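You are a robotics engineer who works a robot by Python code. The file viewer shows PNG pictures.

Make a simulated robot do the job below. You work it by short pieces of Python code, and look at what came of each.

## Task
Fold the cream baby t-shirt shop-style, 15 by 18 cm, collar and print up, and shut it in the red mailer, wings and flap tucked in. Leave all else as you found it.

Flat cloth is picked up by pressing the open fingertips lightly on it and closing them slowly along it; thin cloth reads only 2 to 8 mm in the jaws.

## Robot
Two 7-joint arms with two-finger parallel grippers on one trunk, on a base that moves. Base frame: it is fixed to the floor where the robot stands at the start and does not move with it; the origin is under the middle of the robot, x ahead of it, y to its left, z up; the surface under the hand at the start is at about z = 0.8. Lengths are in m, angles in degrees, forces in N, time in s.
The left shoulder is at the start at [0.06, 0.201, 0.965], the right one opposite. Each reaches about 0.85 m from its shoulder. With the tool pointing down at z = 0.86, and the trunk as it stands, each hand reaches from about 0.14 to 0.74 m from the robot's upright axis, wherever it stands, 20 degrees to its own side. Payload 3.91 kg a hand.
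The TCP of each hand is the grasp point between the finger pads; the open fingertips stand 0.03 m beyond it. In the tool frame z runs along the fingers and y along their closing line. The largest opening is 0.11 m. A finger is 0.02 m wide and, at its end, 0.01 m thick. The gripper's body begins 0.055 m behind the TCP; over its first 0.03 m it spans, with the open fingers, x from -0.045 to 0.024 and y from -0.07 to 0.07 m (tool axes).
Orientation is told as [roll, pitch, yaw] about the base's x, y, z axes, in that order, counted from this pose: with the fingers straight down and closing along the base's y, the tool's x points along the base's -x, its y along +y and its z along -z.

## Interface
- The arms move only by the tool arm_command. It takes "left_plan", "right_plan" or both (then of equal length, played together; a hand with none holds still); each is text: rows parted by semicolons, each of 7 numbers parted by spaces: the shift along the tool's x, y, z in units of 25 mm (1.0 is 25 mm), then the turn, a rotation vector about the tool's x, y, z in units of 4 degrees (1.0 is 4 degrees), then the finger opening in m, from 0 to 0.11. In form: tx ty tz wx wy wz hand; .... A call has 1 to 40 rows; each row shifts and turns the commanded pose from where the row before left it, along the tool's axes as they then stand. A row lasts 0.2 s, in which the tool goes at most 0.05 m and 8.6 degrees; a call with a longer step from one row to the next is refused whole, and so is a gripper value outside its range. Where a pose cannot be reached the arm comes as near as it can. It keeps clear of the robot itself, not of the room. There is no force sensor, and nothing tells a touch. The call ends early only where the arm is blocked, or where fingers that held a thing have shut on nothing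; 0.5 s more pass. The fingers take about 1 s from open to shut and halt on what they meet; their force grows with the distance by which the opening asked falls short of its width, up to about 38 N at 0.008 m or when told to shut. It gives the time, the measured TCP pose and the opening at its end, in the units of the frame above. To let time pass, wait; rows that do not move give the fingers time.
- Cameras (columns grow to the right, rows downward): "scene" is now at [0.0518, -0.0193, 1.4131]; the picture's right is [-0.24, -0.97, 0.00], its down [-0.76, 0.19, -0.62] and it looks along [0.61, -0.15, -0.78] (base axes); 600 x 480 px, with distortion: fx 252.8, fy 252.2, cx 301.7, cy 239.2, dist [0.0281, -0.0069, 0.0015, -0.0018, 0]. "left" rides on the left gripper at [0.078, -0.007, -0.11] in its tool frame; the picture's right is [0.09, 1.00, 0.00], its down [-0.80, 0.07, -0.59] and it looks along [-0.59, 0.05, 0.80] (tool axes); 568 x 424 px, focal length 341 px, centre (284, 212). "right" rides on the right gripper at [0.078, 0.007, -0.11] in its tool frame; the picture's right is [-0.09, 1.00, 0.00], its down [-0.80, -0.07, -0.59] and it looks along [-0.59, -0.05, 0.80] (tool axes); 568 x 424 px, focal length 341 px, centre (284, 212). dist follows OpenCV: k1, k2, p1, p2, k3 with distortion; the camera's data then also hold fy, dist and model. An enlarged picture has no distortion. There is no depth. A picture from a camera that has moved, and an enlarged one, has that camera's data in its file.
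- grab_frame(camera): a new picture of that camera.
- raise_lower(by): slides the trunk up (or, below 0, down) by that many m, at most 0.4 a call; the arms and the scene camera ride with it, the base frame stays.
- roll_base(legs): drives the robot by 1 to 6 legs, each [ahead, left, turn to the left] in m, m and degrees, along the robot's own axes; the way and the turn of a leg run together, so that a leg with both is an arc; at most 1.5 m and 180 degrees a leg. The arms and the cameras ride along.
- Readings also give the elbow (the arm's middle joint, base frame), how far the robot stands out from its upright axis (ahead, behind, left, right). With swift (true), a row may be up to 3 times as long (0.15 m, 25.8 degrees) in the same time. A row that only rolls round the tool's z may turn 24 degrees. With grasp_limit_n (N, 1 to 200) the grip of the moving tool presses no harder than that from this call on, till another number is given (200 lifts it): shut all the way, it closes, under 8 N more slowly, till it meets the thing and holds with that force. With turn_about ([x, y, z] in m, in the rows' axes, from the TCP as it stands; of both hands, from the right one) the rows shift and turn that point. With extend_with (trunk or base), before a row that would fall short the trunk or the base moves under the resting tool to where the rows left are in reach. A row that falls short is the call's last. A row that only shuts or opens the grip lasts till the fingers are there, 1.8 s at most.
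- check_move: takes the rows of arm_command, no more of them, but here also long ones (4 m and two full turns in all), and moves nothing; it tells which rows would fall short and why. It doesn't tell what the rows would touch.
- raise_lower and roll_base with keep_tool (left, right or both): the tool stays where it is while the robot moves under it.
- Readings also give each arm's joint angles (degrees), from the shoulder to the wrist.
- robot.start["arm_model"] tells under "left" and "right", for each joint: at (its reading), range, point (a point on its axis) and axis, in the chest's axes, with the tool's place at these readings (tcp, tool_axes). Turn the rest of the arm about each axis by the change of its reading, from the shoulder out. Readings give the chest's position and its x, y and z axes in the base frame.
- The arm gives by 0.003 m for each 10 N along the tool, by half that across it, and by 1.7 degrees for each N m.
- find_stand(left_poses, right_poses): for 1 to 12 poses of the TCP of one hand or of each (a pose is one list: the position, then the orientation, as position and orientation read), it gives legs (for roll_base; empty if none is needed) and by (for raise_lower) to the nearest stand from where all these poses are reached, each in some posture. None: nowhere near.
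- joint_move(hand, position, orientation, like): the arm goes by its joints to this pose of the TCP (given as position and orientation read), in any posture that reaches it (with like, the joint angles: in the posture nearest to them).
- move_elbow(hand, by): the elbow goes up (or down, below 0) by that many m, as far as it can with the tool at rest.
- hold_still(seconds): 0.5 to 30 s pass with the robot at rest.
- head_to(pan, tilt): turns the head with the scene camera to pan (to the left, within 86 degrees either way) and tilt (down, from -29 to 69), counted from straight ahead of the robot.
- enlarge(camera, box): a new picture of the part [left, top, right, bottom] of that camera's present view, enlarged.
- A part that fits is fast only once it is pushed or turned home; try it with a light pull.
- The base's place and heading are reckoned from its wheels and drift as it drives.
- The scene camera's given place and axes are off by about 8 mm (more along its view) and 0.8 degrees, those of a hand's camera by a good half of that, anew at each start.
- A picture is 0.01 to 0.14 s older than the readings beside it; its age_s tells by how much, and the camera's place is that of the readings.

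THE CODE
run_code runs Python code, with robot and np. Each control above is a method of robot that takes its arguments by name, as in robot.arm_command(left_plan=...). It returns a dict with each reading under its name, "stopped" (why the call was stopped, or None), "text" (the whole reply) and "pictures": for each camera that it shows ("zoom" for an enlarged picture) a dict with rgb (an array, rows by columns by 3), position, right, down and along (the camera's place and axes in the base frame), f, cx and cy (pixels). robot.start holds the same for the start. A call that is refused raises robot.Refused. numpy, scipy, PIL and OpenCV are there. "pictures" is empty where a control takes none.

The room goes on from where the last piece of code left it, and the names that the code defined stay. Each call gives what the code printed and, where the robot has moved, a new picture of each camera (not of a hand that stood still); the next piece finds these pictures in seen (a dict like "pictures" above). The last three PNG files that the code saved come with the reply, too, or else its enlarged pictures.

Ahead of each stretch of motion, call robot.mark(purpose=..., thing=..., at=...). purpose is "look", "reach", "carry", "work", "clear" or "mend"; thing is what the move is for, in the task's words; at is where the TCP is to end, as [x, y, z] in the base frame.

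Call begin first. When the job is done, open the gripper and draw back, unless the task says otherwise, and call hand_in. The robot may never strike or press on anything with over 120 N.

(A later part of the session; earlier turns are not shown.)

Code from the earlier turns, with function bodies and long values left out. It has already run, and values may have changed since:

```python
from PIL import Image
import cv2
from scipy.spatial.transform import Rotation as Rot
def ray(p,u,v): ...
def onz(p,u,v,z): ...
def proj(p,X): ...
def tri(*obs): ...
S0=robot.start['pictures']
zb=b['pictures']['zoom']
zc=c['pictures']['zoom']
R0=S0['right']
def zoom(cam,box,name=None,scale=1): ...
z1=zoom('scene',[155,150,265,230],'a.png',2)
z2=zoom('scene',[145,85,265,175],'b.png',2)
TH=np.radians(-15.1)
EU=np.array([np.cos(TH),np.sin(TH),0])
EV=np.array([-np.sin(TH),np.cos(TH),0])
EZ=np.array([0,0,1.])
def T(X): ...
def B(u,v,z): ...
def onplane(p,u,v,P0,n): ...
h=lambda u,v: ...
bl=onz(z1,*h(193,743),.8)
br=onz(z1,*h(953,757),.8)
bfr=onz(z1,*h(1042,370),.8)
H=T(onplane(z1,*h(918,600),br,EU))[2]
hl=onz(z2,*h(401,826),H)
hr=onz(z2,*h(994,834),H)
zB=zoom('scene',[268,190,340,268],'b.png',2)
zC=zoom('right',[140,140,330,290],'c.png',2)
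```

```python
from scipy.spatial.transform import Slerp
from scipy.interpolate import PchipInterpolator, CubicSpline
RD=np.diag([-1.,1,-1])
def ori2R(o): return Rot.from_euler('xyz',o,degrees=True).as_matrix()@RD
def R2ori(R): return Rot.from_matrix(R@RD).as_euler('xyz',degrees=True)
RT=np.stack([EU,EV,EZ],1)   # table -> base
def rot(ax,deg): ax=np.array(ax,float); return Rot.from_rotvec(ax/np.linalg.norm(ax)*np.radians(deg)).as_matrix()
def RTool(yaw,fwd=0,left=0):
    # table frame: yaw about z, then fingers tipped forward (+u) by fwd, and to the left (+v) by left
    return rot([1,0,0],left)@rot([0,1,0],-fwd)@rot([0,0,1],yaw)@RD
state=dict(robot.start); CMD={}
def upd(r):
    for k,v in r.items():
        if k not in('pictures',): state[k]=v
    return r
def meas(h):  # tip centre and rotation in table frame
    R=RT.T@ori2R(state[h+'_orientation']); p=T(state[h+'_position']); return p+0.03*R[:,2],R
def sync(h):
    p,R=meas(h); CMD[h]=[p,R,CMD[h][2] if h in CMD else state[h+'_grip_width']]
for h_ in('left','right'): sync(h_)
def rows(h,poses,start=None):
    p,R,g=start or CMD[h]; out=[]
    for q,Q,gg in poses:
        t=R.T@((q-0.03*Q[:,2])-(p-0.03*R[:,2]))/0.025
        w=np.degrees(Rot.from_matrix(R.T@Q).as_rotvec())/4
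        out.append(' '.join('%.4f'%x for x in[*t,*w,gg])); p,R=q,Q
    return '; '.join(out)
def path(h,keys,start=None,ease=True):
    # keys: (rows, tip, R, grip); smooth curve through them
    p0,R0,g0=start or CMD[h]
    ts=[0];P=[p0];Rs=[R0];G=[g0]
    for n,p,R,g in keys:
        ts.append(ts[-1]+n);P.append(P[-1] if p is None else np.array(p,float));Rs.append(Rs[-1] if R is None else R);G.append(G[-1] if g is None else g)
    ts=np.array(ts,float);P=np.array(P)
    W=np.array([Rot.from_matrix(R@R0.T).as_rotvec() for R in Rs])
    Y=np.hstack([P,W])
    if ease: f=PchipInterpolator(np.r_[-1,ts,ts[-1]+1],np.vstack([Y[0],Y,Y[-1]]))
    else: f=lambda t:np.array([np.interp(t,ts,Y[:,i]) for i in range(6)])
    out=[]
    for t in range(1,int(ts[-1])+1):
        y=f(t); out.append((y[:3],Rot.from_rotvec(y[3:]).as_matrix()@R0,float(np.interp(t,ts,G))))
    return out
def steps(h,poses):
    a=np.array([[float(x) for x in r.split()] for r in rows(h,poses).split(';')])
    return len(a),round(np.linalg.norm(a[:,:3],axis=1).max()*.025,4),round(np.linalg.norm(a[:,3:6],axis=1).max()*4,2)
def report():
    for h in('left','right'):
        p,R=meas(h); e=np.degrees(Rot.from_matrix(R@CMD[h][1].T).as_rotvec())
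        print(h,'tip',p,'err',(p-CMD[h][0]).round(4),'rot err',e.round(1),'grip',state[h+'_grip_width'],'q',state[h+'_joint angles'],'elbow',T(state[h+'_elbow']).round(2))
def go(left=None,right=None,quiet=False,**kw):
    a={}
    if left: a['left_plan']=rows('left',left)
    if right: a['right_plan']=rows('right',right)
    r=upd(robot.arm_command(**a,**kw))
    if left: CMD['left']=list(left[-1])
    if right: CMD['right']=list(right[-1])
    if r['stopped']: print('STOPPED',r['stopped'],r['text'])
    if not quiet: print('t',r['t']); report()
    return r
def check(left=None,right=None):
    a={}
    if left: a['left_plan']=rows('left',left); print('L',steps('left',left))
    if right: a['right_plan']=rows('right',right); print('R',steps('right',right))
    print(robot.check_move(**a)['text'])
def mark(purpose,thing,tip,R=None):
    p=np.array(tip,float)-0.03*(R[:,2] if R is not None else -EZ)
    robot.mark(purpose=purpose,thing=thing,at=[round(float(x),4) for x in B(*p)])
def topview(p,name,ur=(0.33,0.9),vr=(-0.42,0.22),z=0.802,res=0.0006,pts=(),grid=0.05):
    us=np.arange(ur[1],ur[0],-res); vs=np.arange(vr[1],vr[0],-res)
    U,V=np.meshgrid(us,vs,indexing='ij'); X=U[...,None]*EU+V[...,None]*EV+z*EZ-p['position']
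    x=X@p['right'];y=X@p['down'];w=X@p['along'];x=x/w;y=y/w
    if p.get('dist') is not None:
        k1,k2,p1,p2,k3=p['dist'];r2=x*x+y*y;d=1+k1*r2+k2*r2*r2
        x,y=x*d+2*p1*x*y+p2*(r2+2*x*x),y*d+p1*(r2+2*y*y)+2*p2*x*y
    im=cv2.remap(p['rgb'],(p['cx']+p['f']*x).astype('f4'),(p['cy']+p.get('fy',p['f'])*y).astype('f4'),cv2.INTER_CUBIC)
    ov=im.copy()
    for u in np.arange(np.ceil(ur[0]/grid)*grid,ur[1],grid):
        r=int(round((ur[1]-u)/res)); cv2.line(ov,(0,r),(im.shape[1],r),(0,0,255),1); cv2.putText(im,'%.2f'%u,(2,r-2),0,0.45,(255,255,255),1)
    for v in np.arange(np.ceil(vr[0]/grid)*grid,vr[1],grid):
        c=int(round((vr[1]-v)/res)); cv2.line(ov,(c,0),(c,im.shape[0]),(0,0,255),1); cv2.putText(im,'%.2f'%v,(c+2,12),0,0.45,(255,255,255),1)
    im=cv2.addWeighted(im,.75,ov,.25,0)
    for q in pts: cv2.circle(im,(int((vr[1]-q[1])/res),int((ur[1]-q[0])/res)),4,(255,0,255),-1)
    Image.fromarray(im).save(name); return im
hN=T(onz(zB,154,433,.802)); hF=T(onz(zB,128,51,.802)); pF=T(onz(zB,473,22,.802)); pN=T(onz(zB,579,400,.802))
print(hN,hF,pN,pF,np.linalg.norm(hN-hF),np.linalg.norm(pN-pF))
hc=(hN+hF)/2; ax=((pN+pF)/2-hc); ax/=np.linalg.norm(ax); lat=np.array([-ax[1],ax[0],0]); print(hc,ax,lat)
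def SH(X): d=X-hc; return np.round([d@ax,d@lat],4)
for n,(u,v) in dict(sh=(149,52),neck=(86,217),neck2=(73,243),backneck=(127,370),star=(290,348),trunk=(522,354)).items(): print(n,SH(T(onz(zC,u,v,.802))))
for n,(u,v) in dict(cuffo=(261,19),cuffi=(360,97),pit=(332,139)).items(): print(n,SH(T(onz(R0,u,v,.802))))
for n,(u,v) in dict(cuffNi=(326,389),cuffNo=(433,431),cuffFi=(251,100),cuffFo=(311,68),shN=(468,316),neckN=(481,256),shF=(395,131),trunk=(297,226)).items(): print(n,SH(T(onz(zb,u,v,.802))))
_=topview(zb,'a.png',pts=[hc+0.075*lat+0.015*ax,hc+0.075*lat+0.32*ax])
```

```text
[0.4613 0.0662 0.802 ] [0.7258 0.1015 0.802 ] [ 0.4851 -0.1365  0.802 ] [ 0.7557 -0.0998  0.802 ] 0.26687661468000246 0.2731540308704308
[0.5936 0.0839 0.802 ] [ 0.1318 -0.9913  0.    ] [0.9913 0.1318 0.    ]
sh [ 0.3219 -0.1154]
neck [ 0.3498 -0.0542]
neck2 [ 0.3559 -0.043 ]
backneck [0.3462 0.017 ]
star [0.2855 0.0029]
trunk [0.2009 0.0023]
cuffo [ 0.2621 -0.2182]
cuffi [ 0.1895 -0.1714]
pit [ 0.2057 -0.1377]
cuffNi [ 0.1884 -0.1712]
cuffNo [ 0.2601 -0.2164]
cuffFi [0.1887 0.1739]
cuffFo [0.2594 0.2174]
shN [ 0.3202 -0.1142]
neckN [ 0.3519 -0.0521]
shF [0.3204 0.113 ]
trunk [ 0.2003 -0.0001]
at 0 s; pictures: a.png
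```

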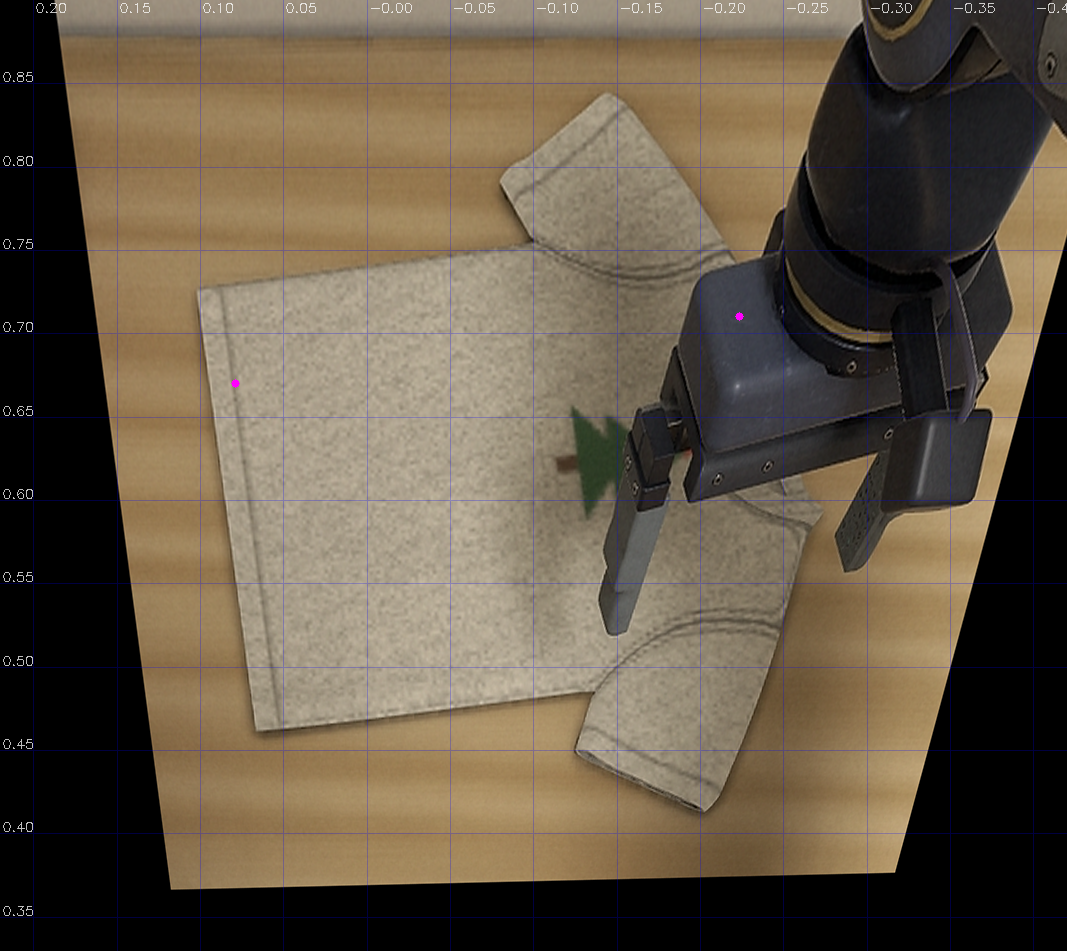

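```python
def leg_to(u,v,head_deg):
    x,y,hd=state['robot x, y, heading']; d=B(u,v,0)[:2]-[x,y]
    th=np.radians(head_deg-hd); a=np.radians(hd)+th/2
    l=np.array([[np.cos(a),np.sin(a)],[-np.sin(a),np.cos(a)]])@d/np.sinc(th/2/np.pi)
    return [round(float(l[0]),4),round(float(l[1]),4),round(float(np.degrees(th)),2)]
L=leg_to(0.04,-0.07,-15.1); print(L)
robot.mark(purpose='reach',thing='cream baby t-shirt',at=[0.32,-0.465,0.944])
r=upd(robot.roll_base(legs=[L])); print(r['text'])
r=upd(robot.head_to(pan=0,tilt=51))
for h_ in('left','right'): sync(h_)
report()
zs=zoom('scene',[190,130,430,322],'a.png',2)
_=topview(zs,'b.png',pts=[hc+0.075*lat+0.017*ax,hc+0.075*lat+0.318*ax])
```

```text
[0.0291, -0.0722, -15.1]
t: 1.6
left_position: [0.5002, 0.2118, 0.912]
left_orientation: [0.0, 0.1, -15.3]
left_grip_width: 0.11
left_joint angles: [22.2, 11.3, -0.7, 101.0, -20.9, 61.3, -13.8]
left_elbow: [0.225, 0.219, 1.268]
right_position: [0.3204, -0.4627, 0.9438]
right_orientation: [0.0, 0.0, -15.2]
right_grip_width: 0.11
right_joint angles: [-2.4, 8.2, -7.3, 106.3, -20.9, 65.3, 3.9]
right_elbow: [0.041, -0.407, 1.28]
trunk travel left (down, up): [-0.409, 0.181]
robot x, y, heading: [0.0191, -0.0739, -15.6]
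stands out: [0.44, 0.29, 0.47, 0.38]
chest position: [0.0204, -0.0754, 0.9645]
chest axes: [[0.9646, -0.2637, -0.0014], [0.2637, 0.9646, -0.0001], [0.0014, -0.0003, 1.0]]
head pan, tilt: [-13.8, 51.4]
left tip [0.4275 0.3352 0.8819] err [0. 0. 0.] rot err [0. 0. 0.] grip 0.11 q [22.2, 11.3, -0.7, 101.0, -20.9, 61.3, -13.8] elbow [0.16 0.27 1.27]
right tip [ 0.4301 -0.3629  0.9139] err [0. 0. 0.] rot err [0. 0. 0.] grip 0.11 q [-2.4, 8.2, -7.3, 106.3, -20.9, 65.3, 3.9] elbow [ 0.15 -0.38  1.28]
at 3 s; pictures: scene, right, left, a.png, b.png
```

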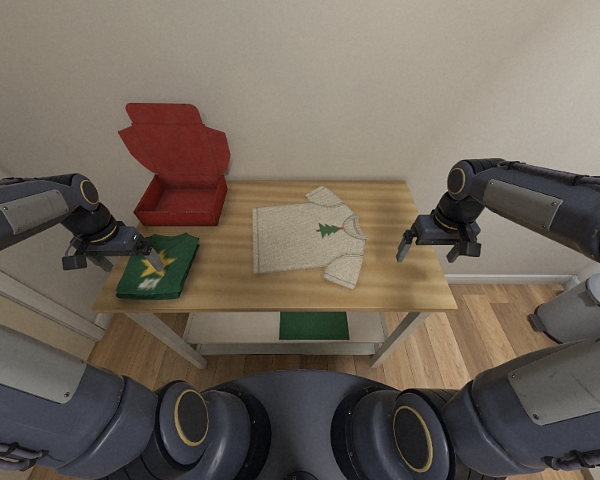

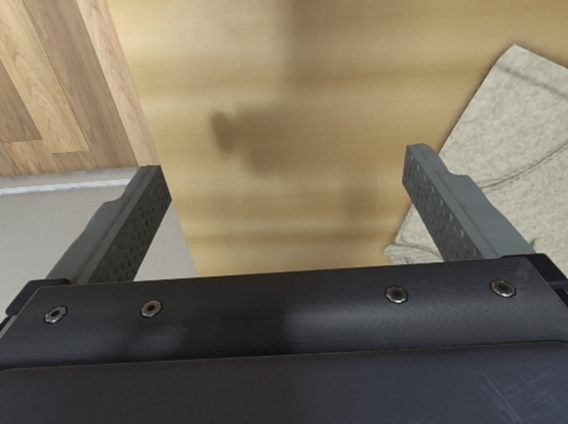

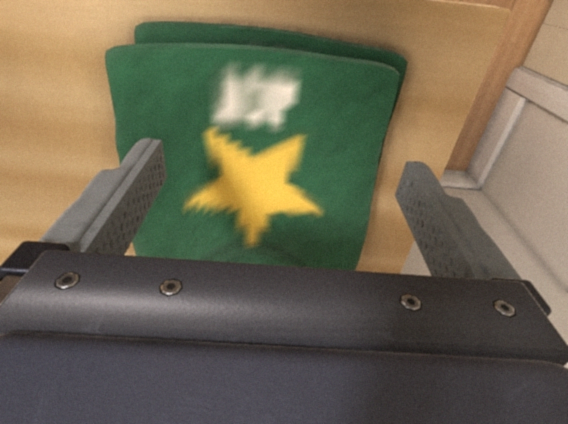

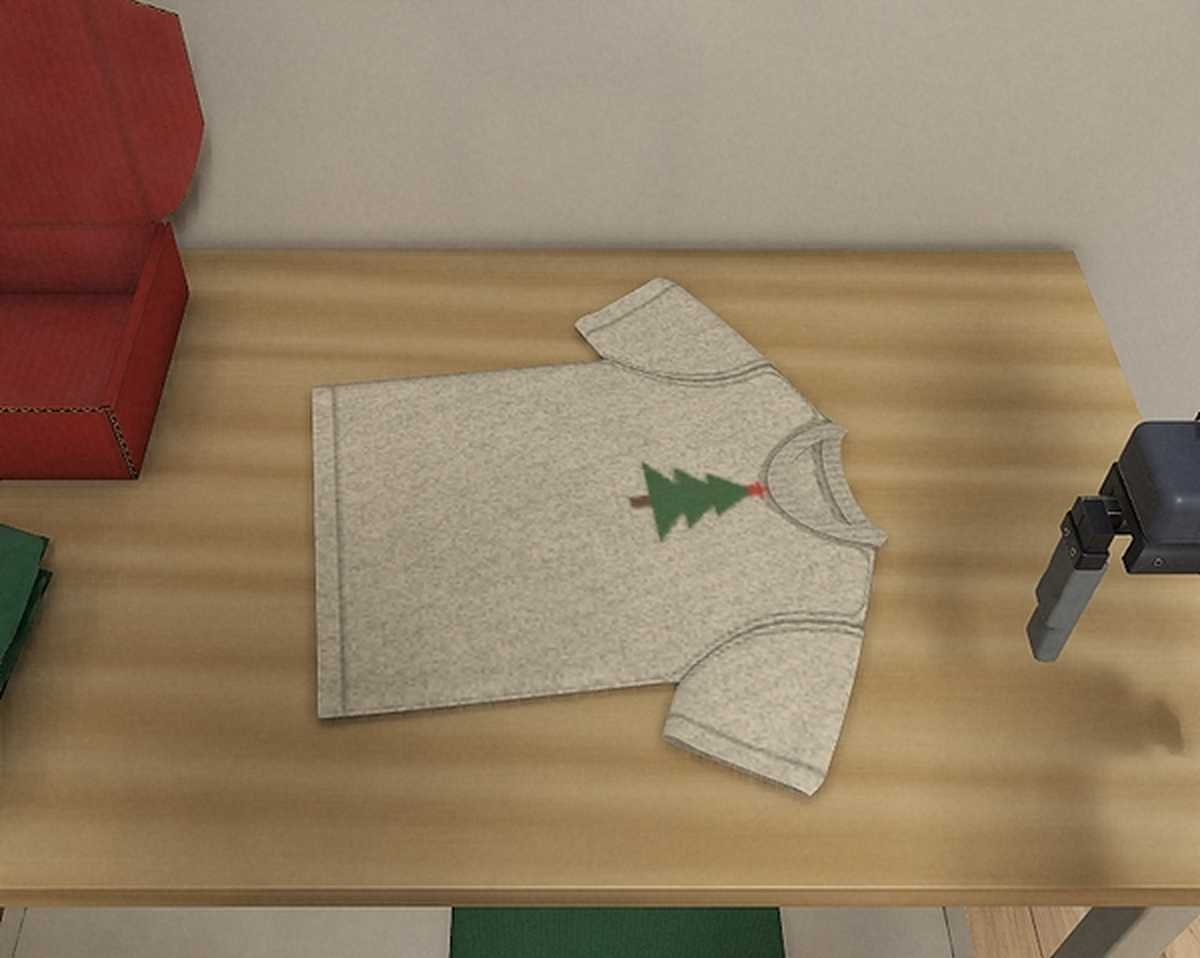

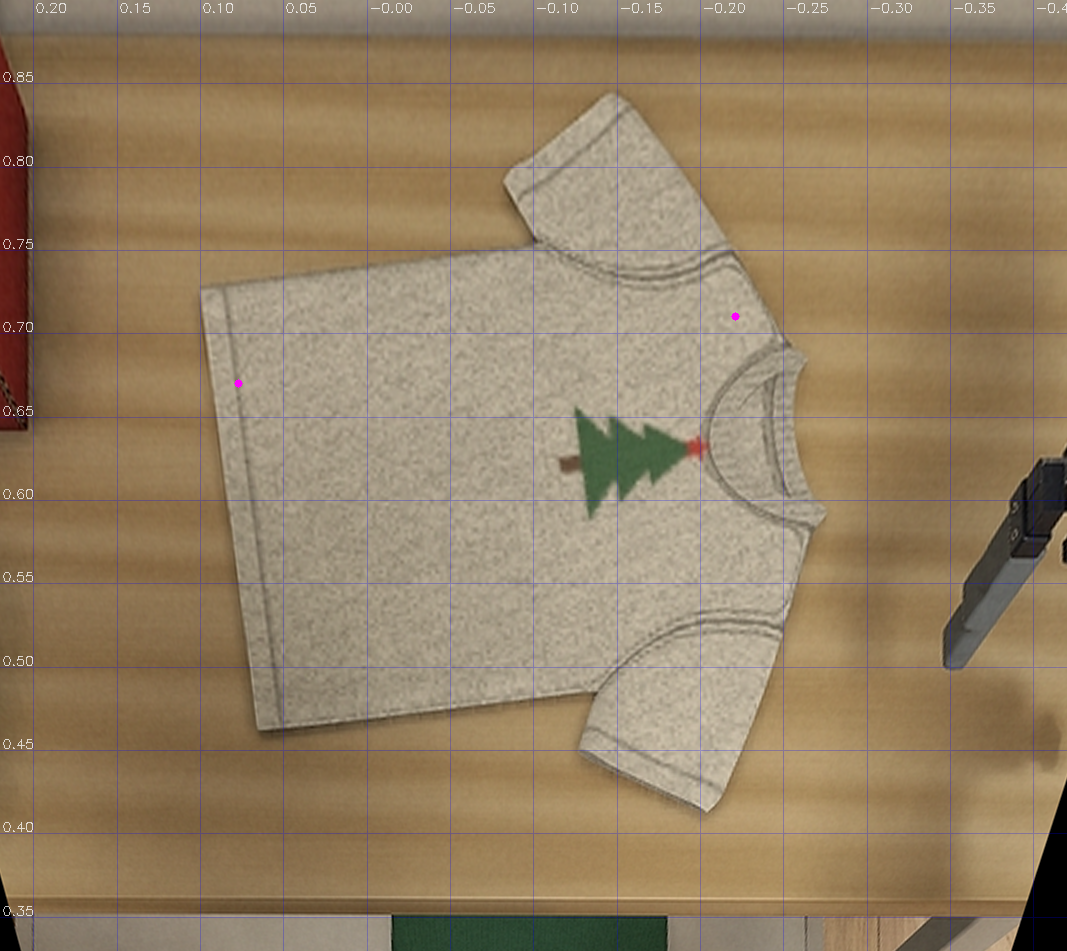

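```python
gL=hc+0.074*lat+0.017*ax; gR=hc+0.074*lat+0.318*ax
RL=RTool(-82.4); RR=RTool(97.6)
def at(p,z): return np.array([p[0],p[1],z])
pl=path('left',[(7,[0.56,0.15,0.89],RTool(-45),0.07),(7,at(gL,0.825),RL,0.045)])
pr=path('right',[(7,[0.58,-0.285,0.885],RTool(49),0.07),(7,at(gR,0.825),RR,0.045)])
check(pl,pr)
mark('reach','cream baby t-shirt',at(gL,0.825))
r=go(pl,pr)
```

```text
L (14, np.float64(0.0436), np.float64(8.51))
R (14, np.float64(0.0325), np.float64(9.31))
every row is in reach
Traceback (most recent call last):
  File "code8", line 9, in <module>
    r=go(pl,pr)
  File "code6", line 55, in go
    r=upd(robot.arm_command(**a,**kw))
          ~~~~~~~~~~~~~~~~~^^^^^^^^^^
Refused: row 4 steps farther than a row can; nothing moved
at 3 s; pictures: scene
```

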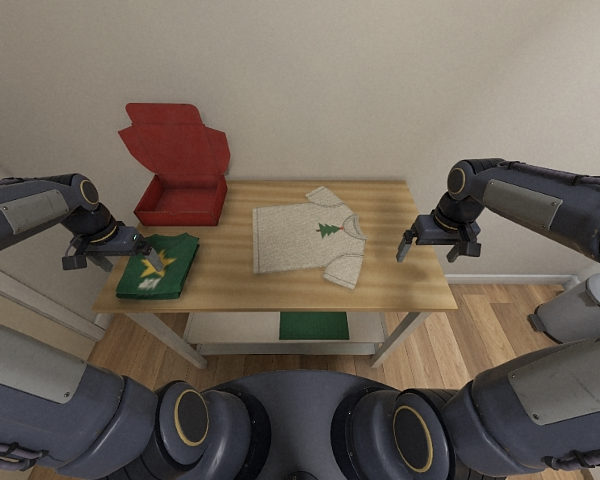

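```python
pl=path('left',[(8,[0.56,0.15,0.89],RTool(-45),0.07),(8,at(gL,0.825),RL,0.045)])
pr=path('right',[(8,[0.58,-0.285,0.885],RTool(49),0.07),(8,at(gR,0.825),RR,0.045)])
check(pl,pr)
r=go(pl,pr)
PL1=r['pictures']['left'];PR1=r['pictures']['right']
_=topview(PL1,'a.png',ur=(0.55,0.78),vr=(-0.02,0.2),res=0.0003,grid=0.02,pts=[gL,hF,hc])
_=topview(PR1,'b.png',ur=(0.58,0.82),vr=(-0.32,-0.1),res=0.0003,grid=0.02,pts=[gR,hc+0.3204*ax+0.113*lat])
```

```text
L (16, np.float64(0.0385), np.float64(7.41))
R (16, np.float64(0.0284), np.float64(8.15))
every row is in reach
t 7.3
left tip [0.6682 0.0765 0.8268] err [-0.001  -0.0003  0.0018] rot err [0.1 0.  0.3] grip 0.0449 q [-1.1, 57.5, 17.4, 54.5, -35.6, 76.4, -60.0] elbow [0.38 0.19 1.14]
right tip [ 0.7075 -0.2225  0.8261] err [-0.0013 -0.0009  0.0011] rot err [-0.1 -0.  -0. ] grip 0.0449 q [-4.0, 65.5, 11.3, 37.0, -30.5, 82.3, -83.4] elbow [ 0.4 -0.3  1.1]
Traceback (most recent call last):
  File "code9", line 6, in <module>
    PL1=r['pictures']['left'];PR1=r['pictures']['right']
        ~~~~~~~~~~~~~^^^^^^^^
KeyError: 'left'
at 7 s; pictures: scene, right, left
```

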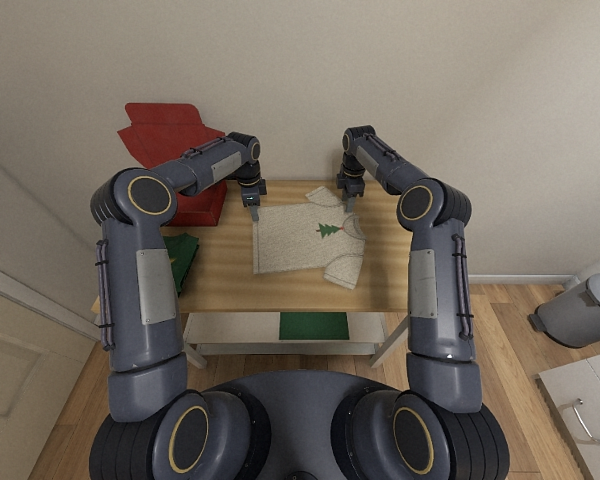

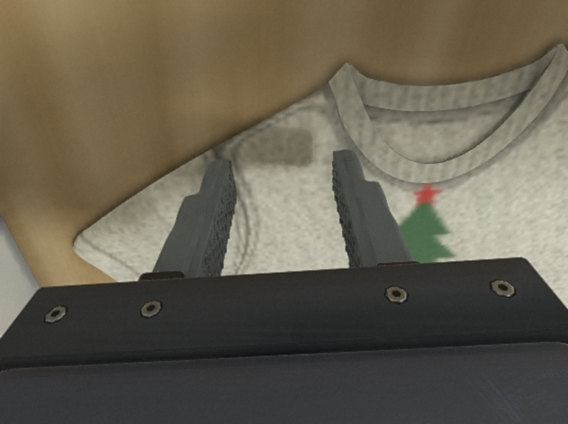

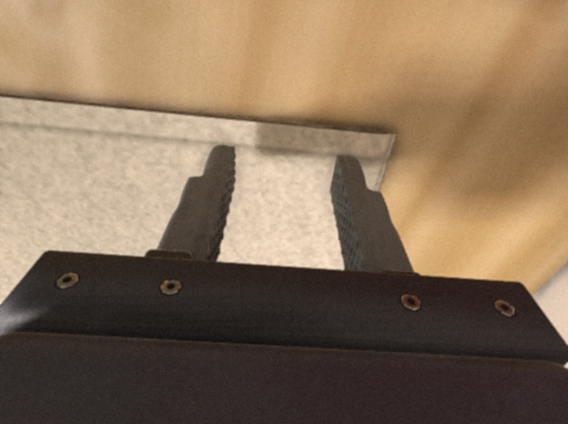

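```python
PL1=seen['left'];PR1=seen['right']
print('hemF',[ (T(X),e) for X,e in [tri((PL1,395,134),(zs,156.5,193.5))]])
print('neckF',[ (T(X),e) for X,e in [tri((PR1,347,63),(zs,423.5,215))]])
print('star',[ (T(X),e) for X,e in [tri((PR1,427,195),(zs,378.5,245))]])
print('neckN',[ (T(X),e) for X,e in [tri((PR1,562,43),(zs,443.5,269))]])
for h_,P in(('left',PL1),('right',PR1)):
    p,R=meas(h_)
    for s in(-1,1): print(h_,proj(P,B(*(p+s*0.0225*R[:,1]+0.01*R[:,0]))))
_=topview(PL1,'a.png',ur=(0.55,0.78),vr=(-0.02,0.2),res=0.0003,grid=0.02,pts=[gL,hF,hc])
_=topview(PR1,'b.png',ur=(0.58,0.82),vr=(-0.32,-0.1),res=0.0003,grid=0.02,pts=[gR,hc+0.3204*ax+0.113*lat])
```

```text
hemF [(array([0.7191, 0.0982, 0.8081]), [0.0012, 0.0012])]
neckF [(array([ 0.6818, -0.2646,  0.8039]), [0.0011, 0.0011])]
star [(array([ 0.6266, -0.1982,  0.806 ]), [0.0009, 0.0009])]
neckN [(array([ 0.5897, -0.2765,  0.8026]), [0.0012, 0.0012])]
left [236.7539 149.0804]
left [336.9856 157.1532]
right [232.1541 154.8802]
right [332.3648 146.8563]
at 7 s; pictures: a.png, b.png
```

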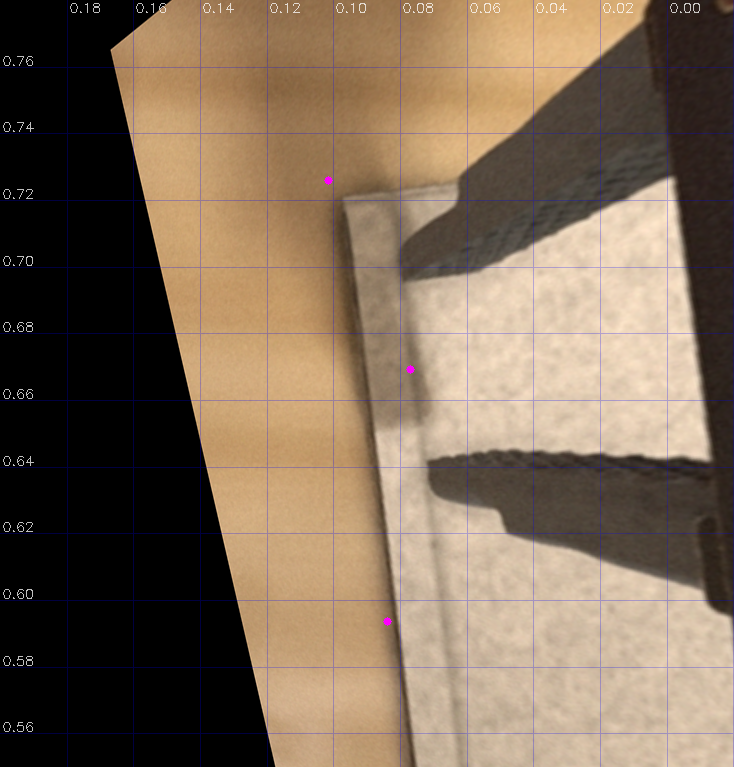

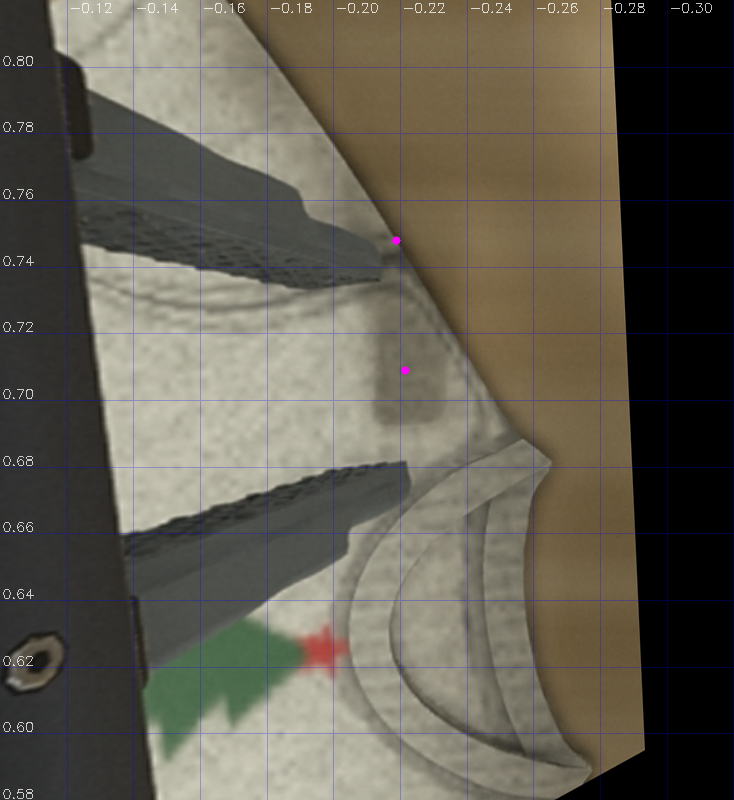

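```python
gL2=gL+[-0.0035,-0.001,0]; gR2=gR+[-0.003,-0.001,0]
mark('reach','cream baby t-shirt',at(gL2,0.8))
r=go(path('left',[(4,at(gL2,0.7995),None,None)]),path('right',[(4,at(gR2,0.7995),None,None)]))
```

```text
t 8.4
left tip [0.6652 0.0753 0.8027] err [-0.0005 -0.0004  0.0032] rot err [ 0.1 -0.1  0.3] grip 0.0449 q [-0.4, 58.6, 16.8, 57.0, -36.1, 72.8, -59.0] elbow [0.39 0.19 1.13]
right tip [ 0.7048 -0.2228  0.8032] err [-0.001  -0.0002  0.0037] rot err [ 0.  -0.2  0. ] grip 0.0448 q [-3.0, 65.9, 11.1, 40.4, -30.7, 78.5, -82.6] elbow [ 0.41 -0.3   1.1 ]
at 8 s; pictures: scene, right, left
```

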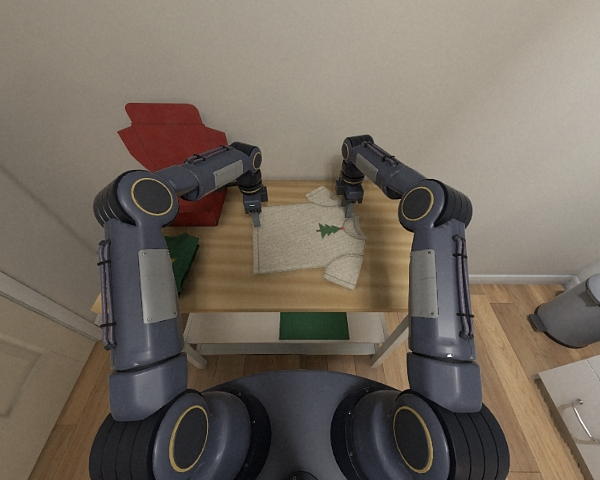

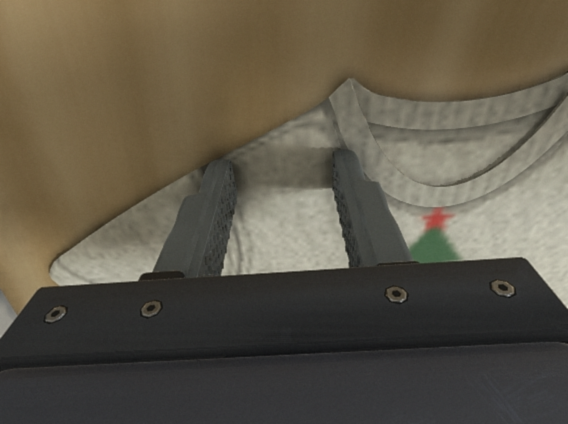

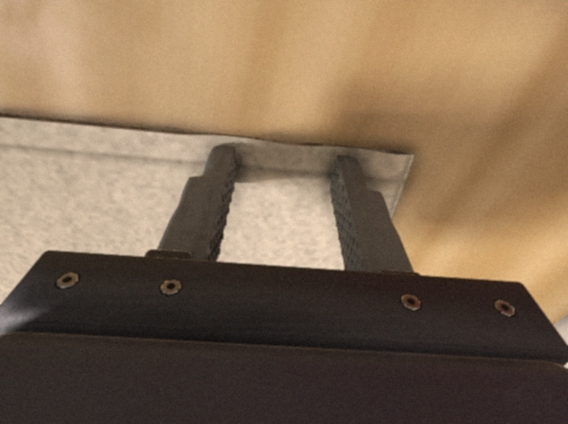

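```python
mark('work','cream baby t-shirt',at(gL2,0.8))
r=go(path('left',[(9,None,None,0.0),(2,None,None,0.0)]),path('right',[(9,None,None,0.0),(2,None,None,0.0)]))
_=zoom('left',[200,80,380,215],'a.png',1.5);_=zoom('right',[200,80,380,215],'b.png',1.5)
_=zoom('scene',[235,170,385,290],'c.png',2)
```

```text
t 16.5
left tip [0.6645 0.0751 0.8029] err [-0.0012 -0.0006  0.0034] rot err [ 0.1 -0.2 -0.2] grip 0.0031 q [-0.4, 58.5, 16.9, 57.2, -36.1, 72.7, -59.4] elbow [0.39 0.19 1.13]
right tip [ 0.7048 -0.2229  0.8032] err [-0.001  -0.0003  0.0037] rot err [-0.2 -0.1  0.2] grip 0.0053 q [-3.1, 66.1, 11.0, 39.9, -30.7, 78.9, -82.9] elbow [ 0.41 -0.3   1.1 ]
at 17 s; pictures: scene, right, left, a.png, b.png, c.png
```

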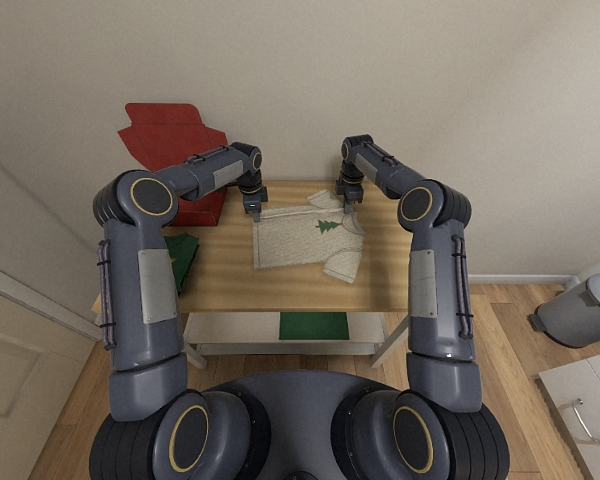

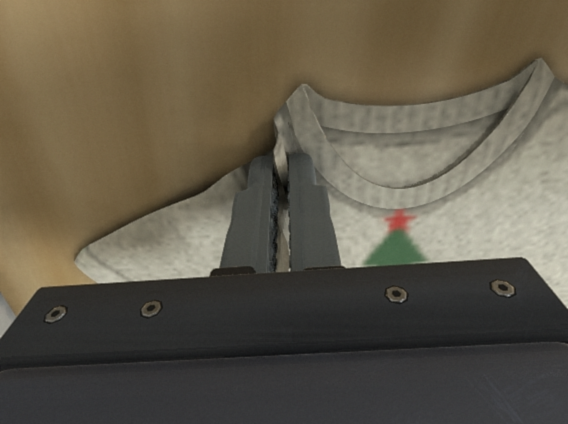

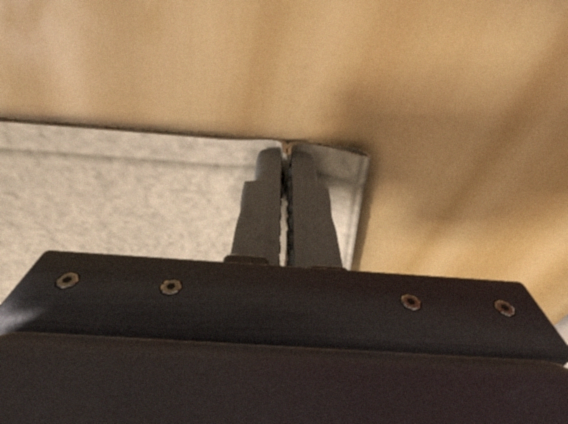

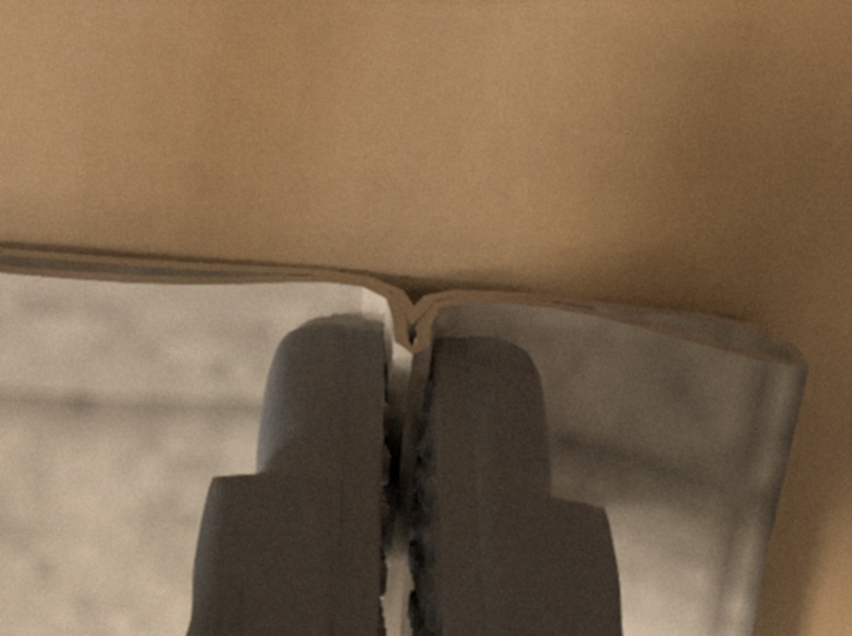

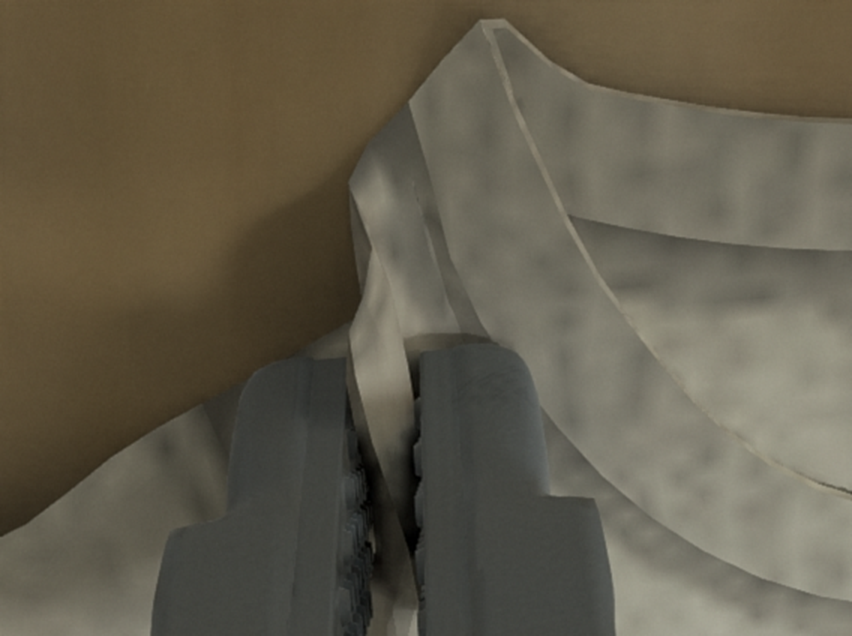

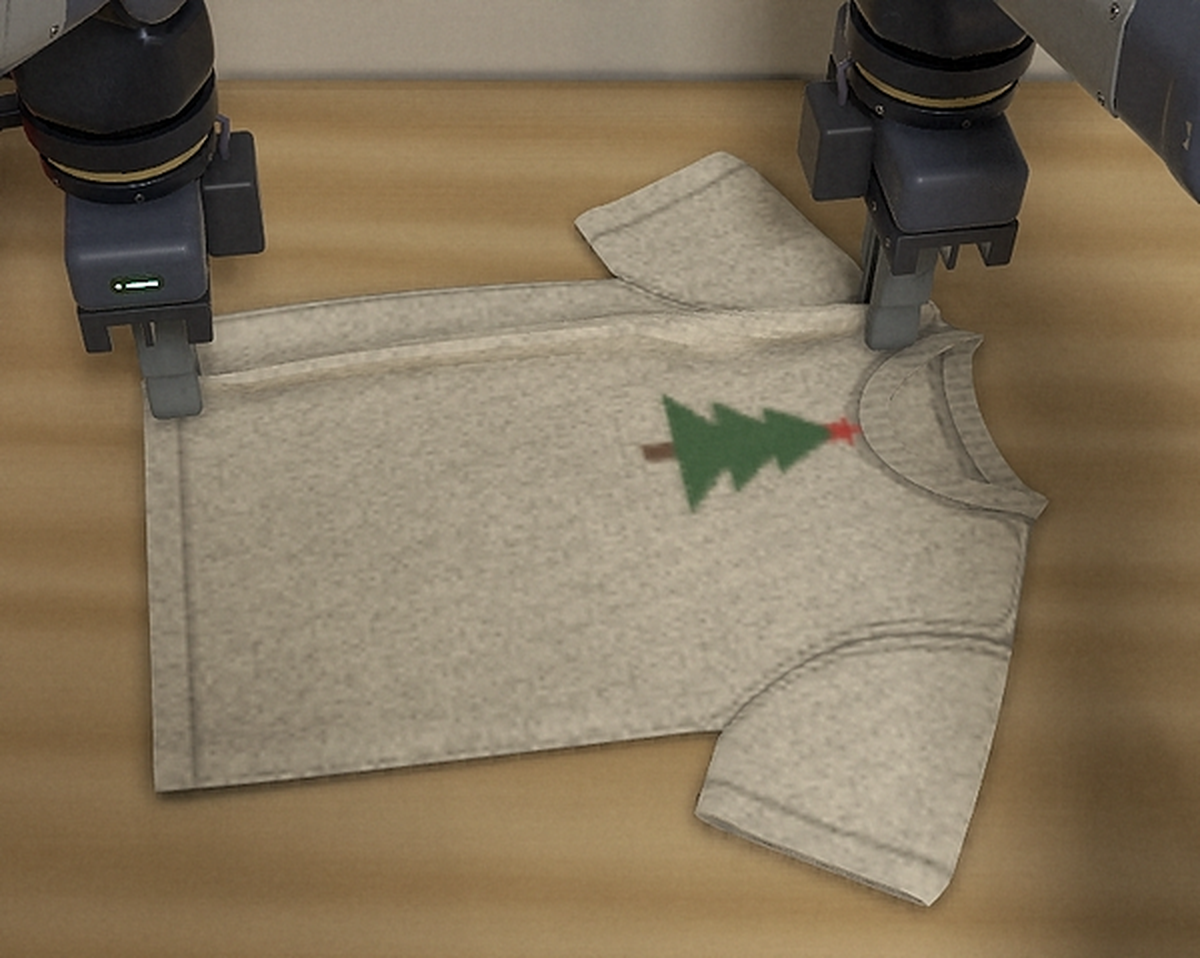

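```python
D=np.linalg.norm(CMD['left'][0]-CMD['right'][0]); print(D)
def pair(u,v,z,yaw,fwd,d,left=0):
    Rz=rot([0,0,1],yaw); e=Rz@np.array([0,1.,0]); c=np.array([u,v,z])
    return (c+e*d/2,Rz@RTool(-90,fwd,-left)),(c-e*d/2,Rz@RTool(90,fwd,left))
def pairpath(keys,**kw):
    kl=[];kr=[]
    for n,args,g in keys:
        (a,A),(b,Bm)=pair(*args); kl.append((n,a,A,g)); kr.append((n,b,Bm,g))
    return path('left',kl,**kw),path('right',kr,**kw)
c0=(CMD['left'][0]+CMD['right'][0])/2; print(c0)
pl,pr=pairpath([(4,(c0[0]+0.003,c0[1],0.86,7,4,D+0.001),0),(6,(0.715,-0.075,0.99,3.5,20,D+0.002),0),(6,(0.755,-0.075,1.09,0,32,D+0.002),0)])
check(pl,pr)
mark('work','cream baby t-shirt',*pl[-1][:2])
r=go(pl,pr)
_=zoom('scene',[190,90,420,274],'c.png',2)
```

```text
0.3010662940024918
[ 0.6857 -0.0734  0.7995]
L (16, np.float64(0.0236), np.float64(3.18))
R (16, np.float64(0.023), np.float64(3.18))
every row is in reach
t 20.2
left tip [0.7535 0.0762 1.0914] err [-0.0015 -0.0003  0.0014] rot err [-0.1 -0.1 -0.1] grip 0.003 q [-11.2, 47.2, 20.2, 33.4, -43.8, 76.9, -72.8] elbow [0.34 0.17 1.2 ]
right tip [ 0.7531 -0.2269  1.0911] err [-0.0019 -0.0003  0.0011] rot err [-0.2 -0.2  0.1] grip 0.0035 q [-13.2, 45.8, 9.7, 34.1, -34.6, 74.7, -76.3] elbow [ 0.33 -0.3   1.2 ]
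at 21 s; pictures: scene, right, left, c.png
```

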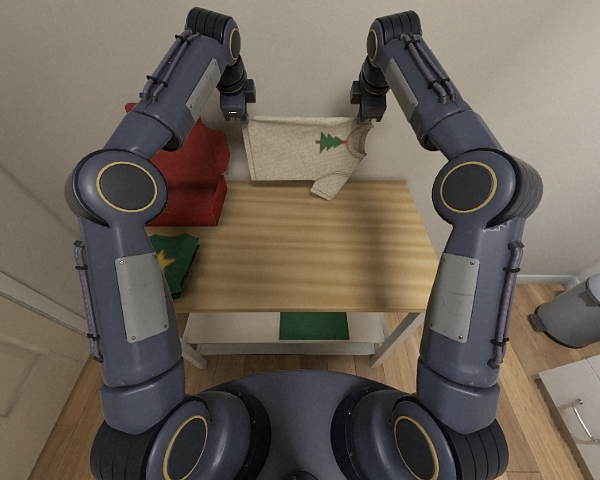

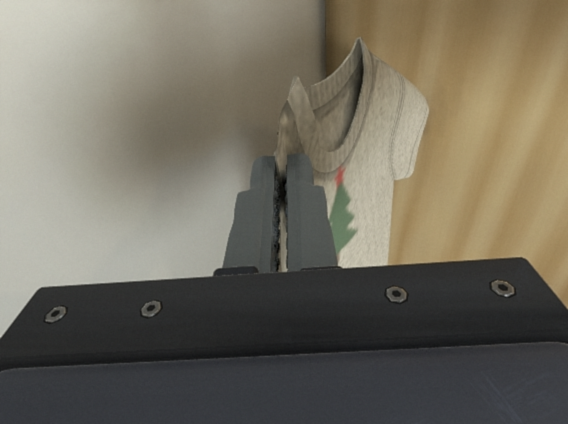

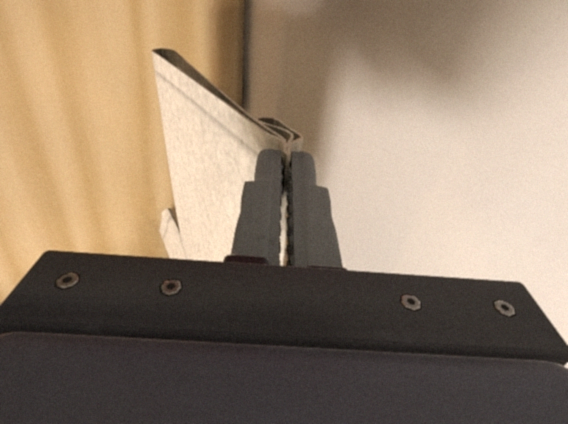

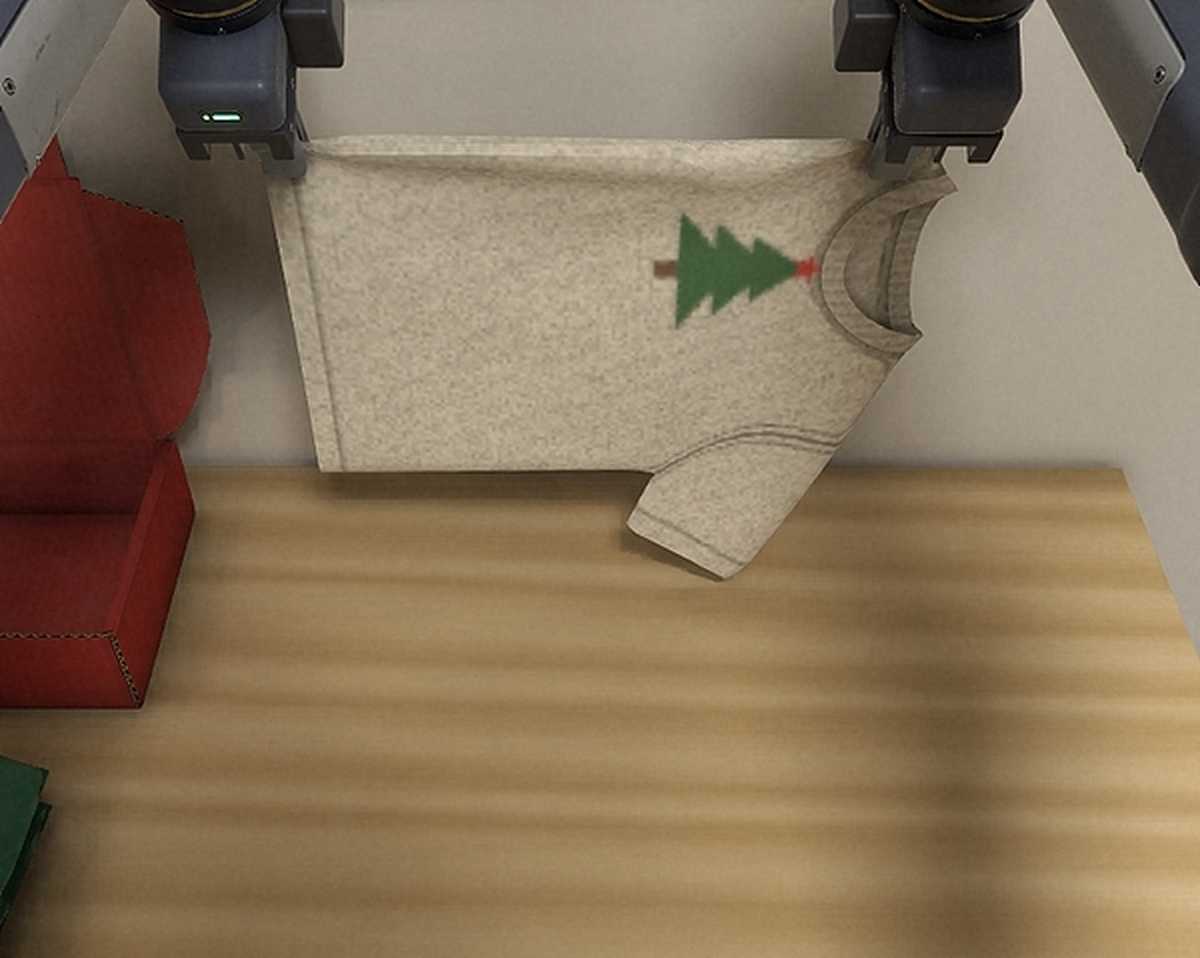

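```python
zs2=_
for n,o in dict(cuffo=[(zs2,364,289.5),(seen['right'],429,106)],cuffi=[(zs2,313.5,262),(seen['right'],412,176)],hem=[(zs2,160,235),(seen['left'],154,53)],neck=[(zs2,461,167),(seen['right'],360,38)]).items():
    X,e=tri(*o);print(n,T(X),e)
_=zoom('left',[140,30,340,180],'a.png',1.8);_=zoom('right',[250,20,450,190],'b.png',1.5)
```

```text
cuffo [ 0.7435 -0.1659  0.8156] [0.0019, 0.0019]
cuffi [ 0.7422 -0.1002  0.8612] [0.0013, 0.0013]
hem [0.745  0.0877 0.904 ] [0.0014, 0.0014]
neck [ 0.7589 -0.2635  0.9871] [0.0004, 0.0004]
at 21 s; pictures: a.png, b.png
```

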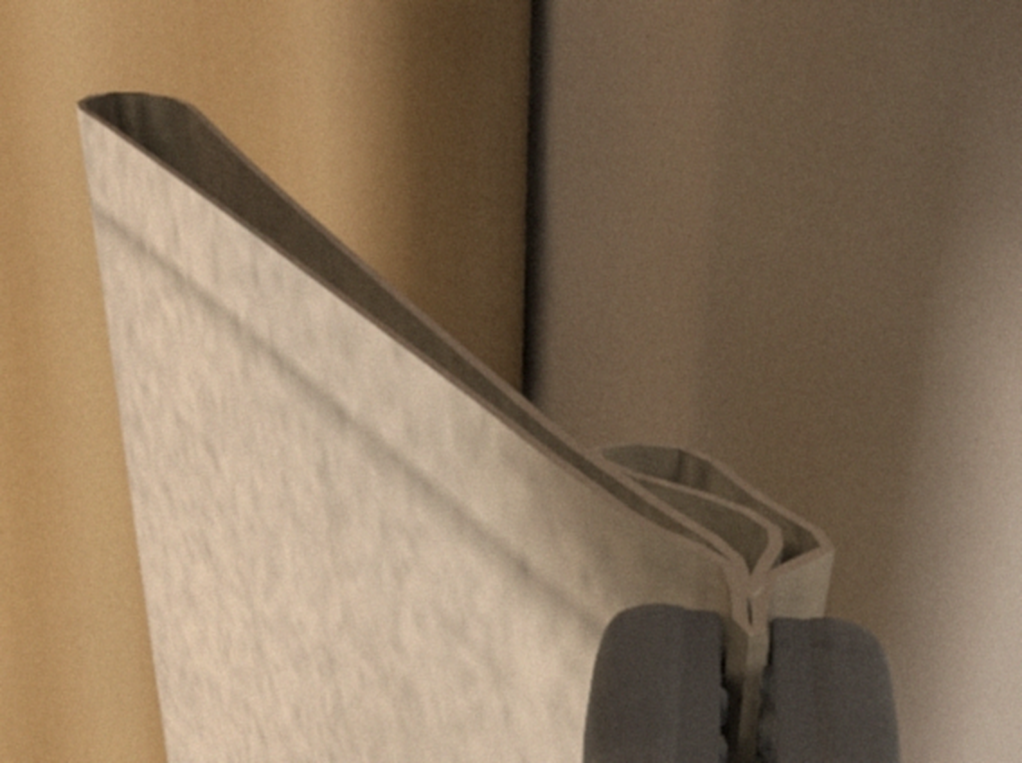

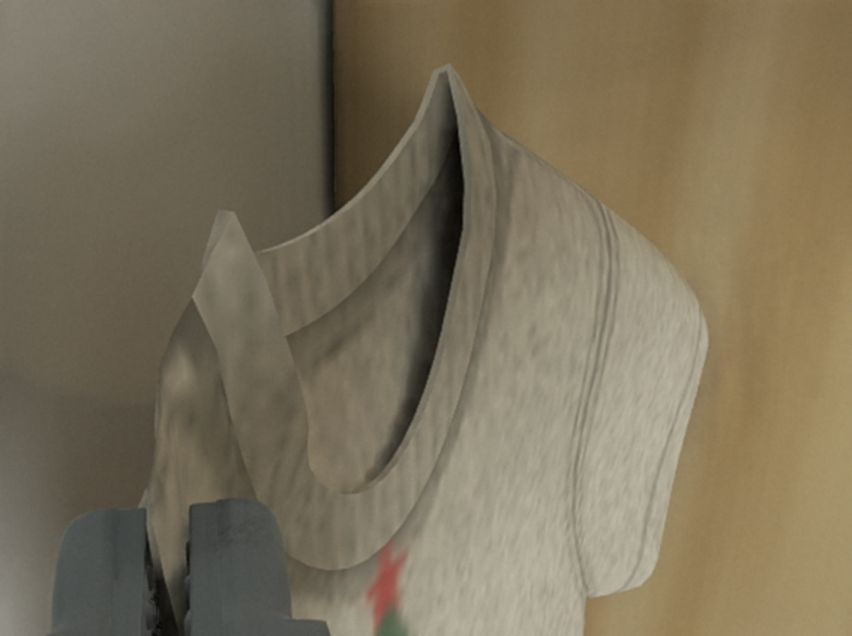

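```python
pl,pr=pairpath([(3,(0.715,-0.075,1.068,0,33,D+0.002),0),(7,(0.58,-0.075,0.925,0,39,D+0.002),0),(8,(0.465,-0.075,0.819,0,44,D+0.002),0)])
check(pl,pr)
mark('work','cream baby t-shirt',*pl[-1][:2])
r=go(pl,pr)
zs3=zoom('scene',[210,160,410,320],'c.png',2)
```

```text
L (18, np.float64(0.0323), np.float64(0.99))
R (18, np.float64(0.0323), np.float64(0.99))
every row is in reach
t 25.0
left tip [0.4639 0.0758 0.82  ] err [-0.0011 -0.0007  0.001 ] rot err [ 0.   0.3 -0.2] grip 0.003 q [-7.9, 24.6, 10.3, 142.4, -130.8, 40.4, 44.5] elbow [0.24 0.22 1.26]
right tip [ 0.4629 -0.2272  0.8194] err [-0.0021 -0.0007  0.0004] rot err [-0.  0.  0.] grip 0.0035 q [-14.2, 23.0, -0.7, 143.2, -138.0, 36.3, 50.2] elbow [ 0.22 -0.35  1.27]
at 25 s; pictures: scene, right, left, c.png
```

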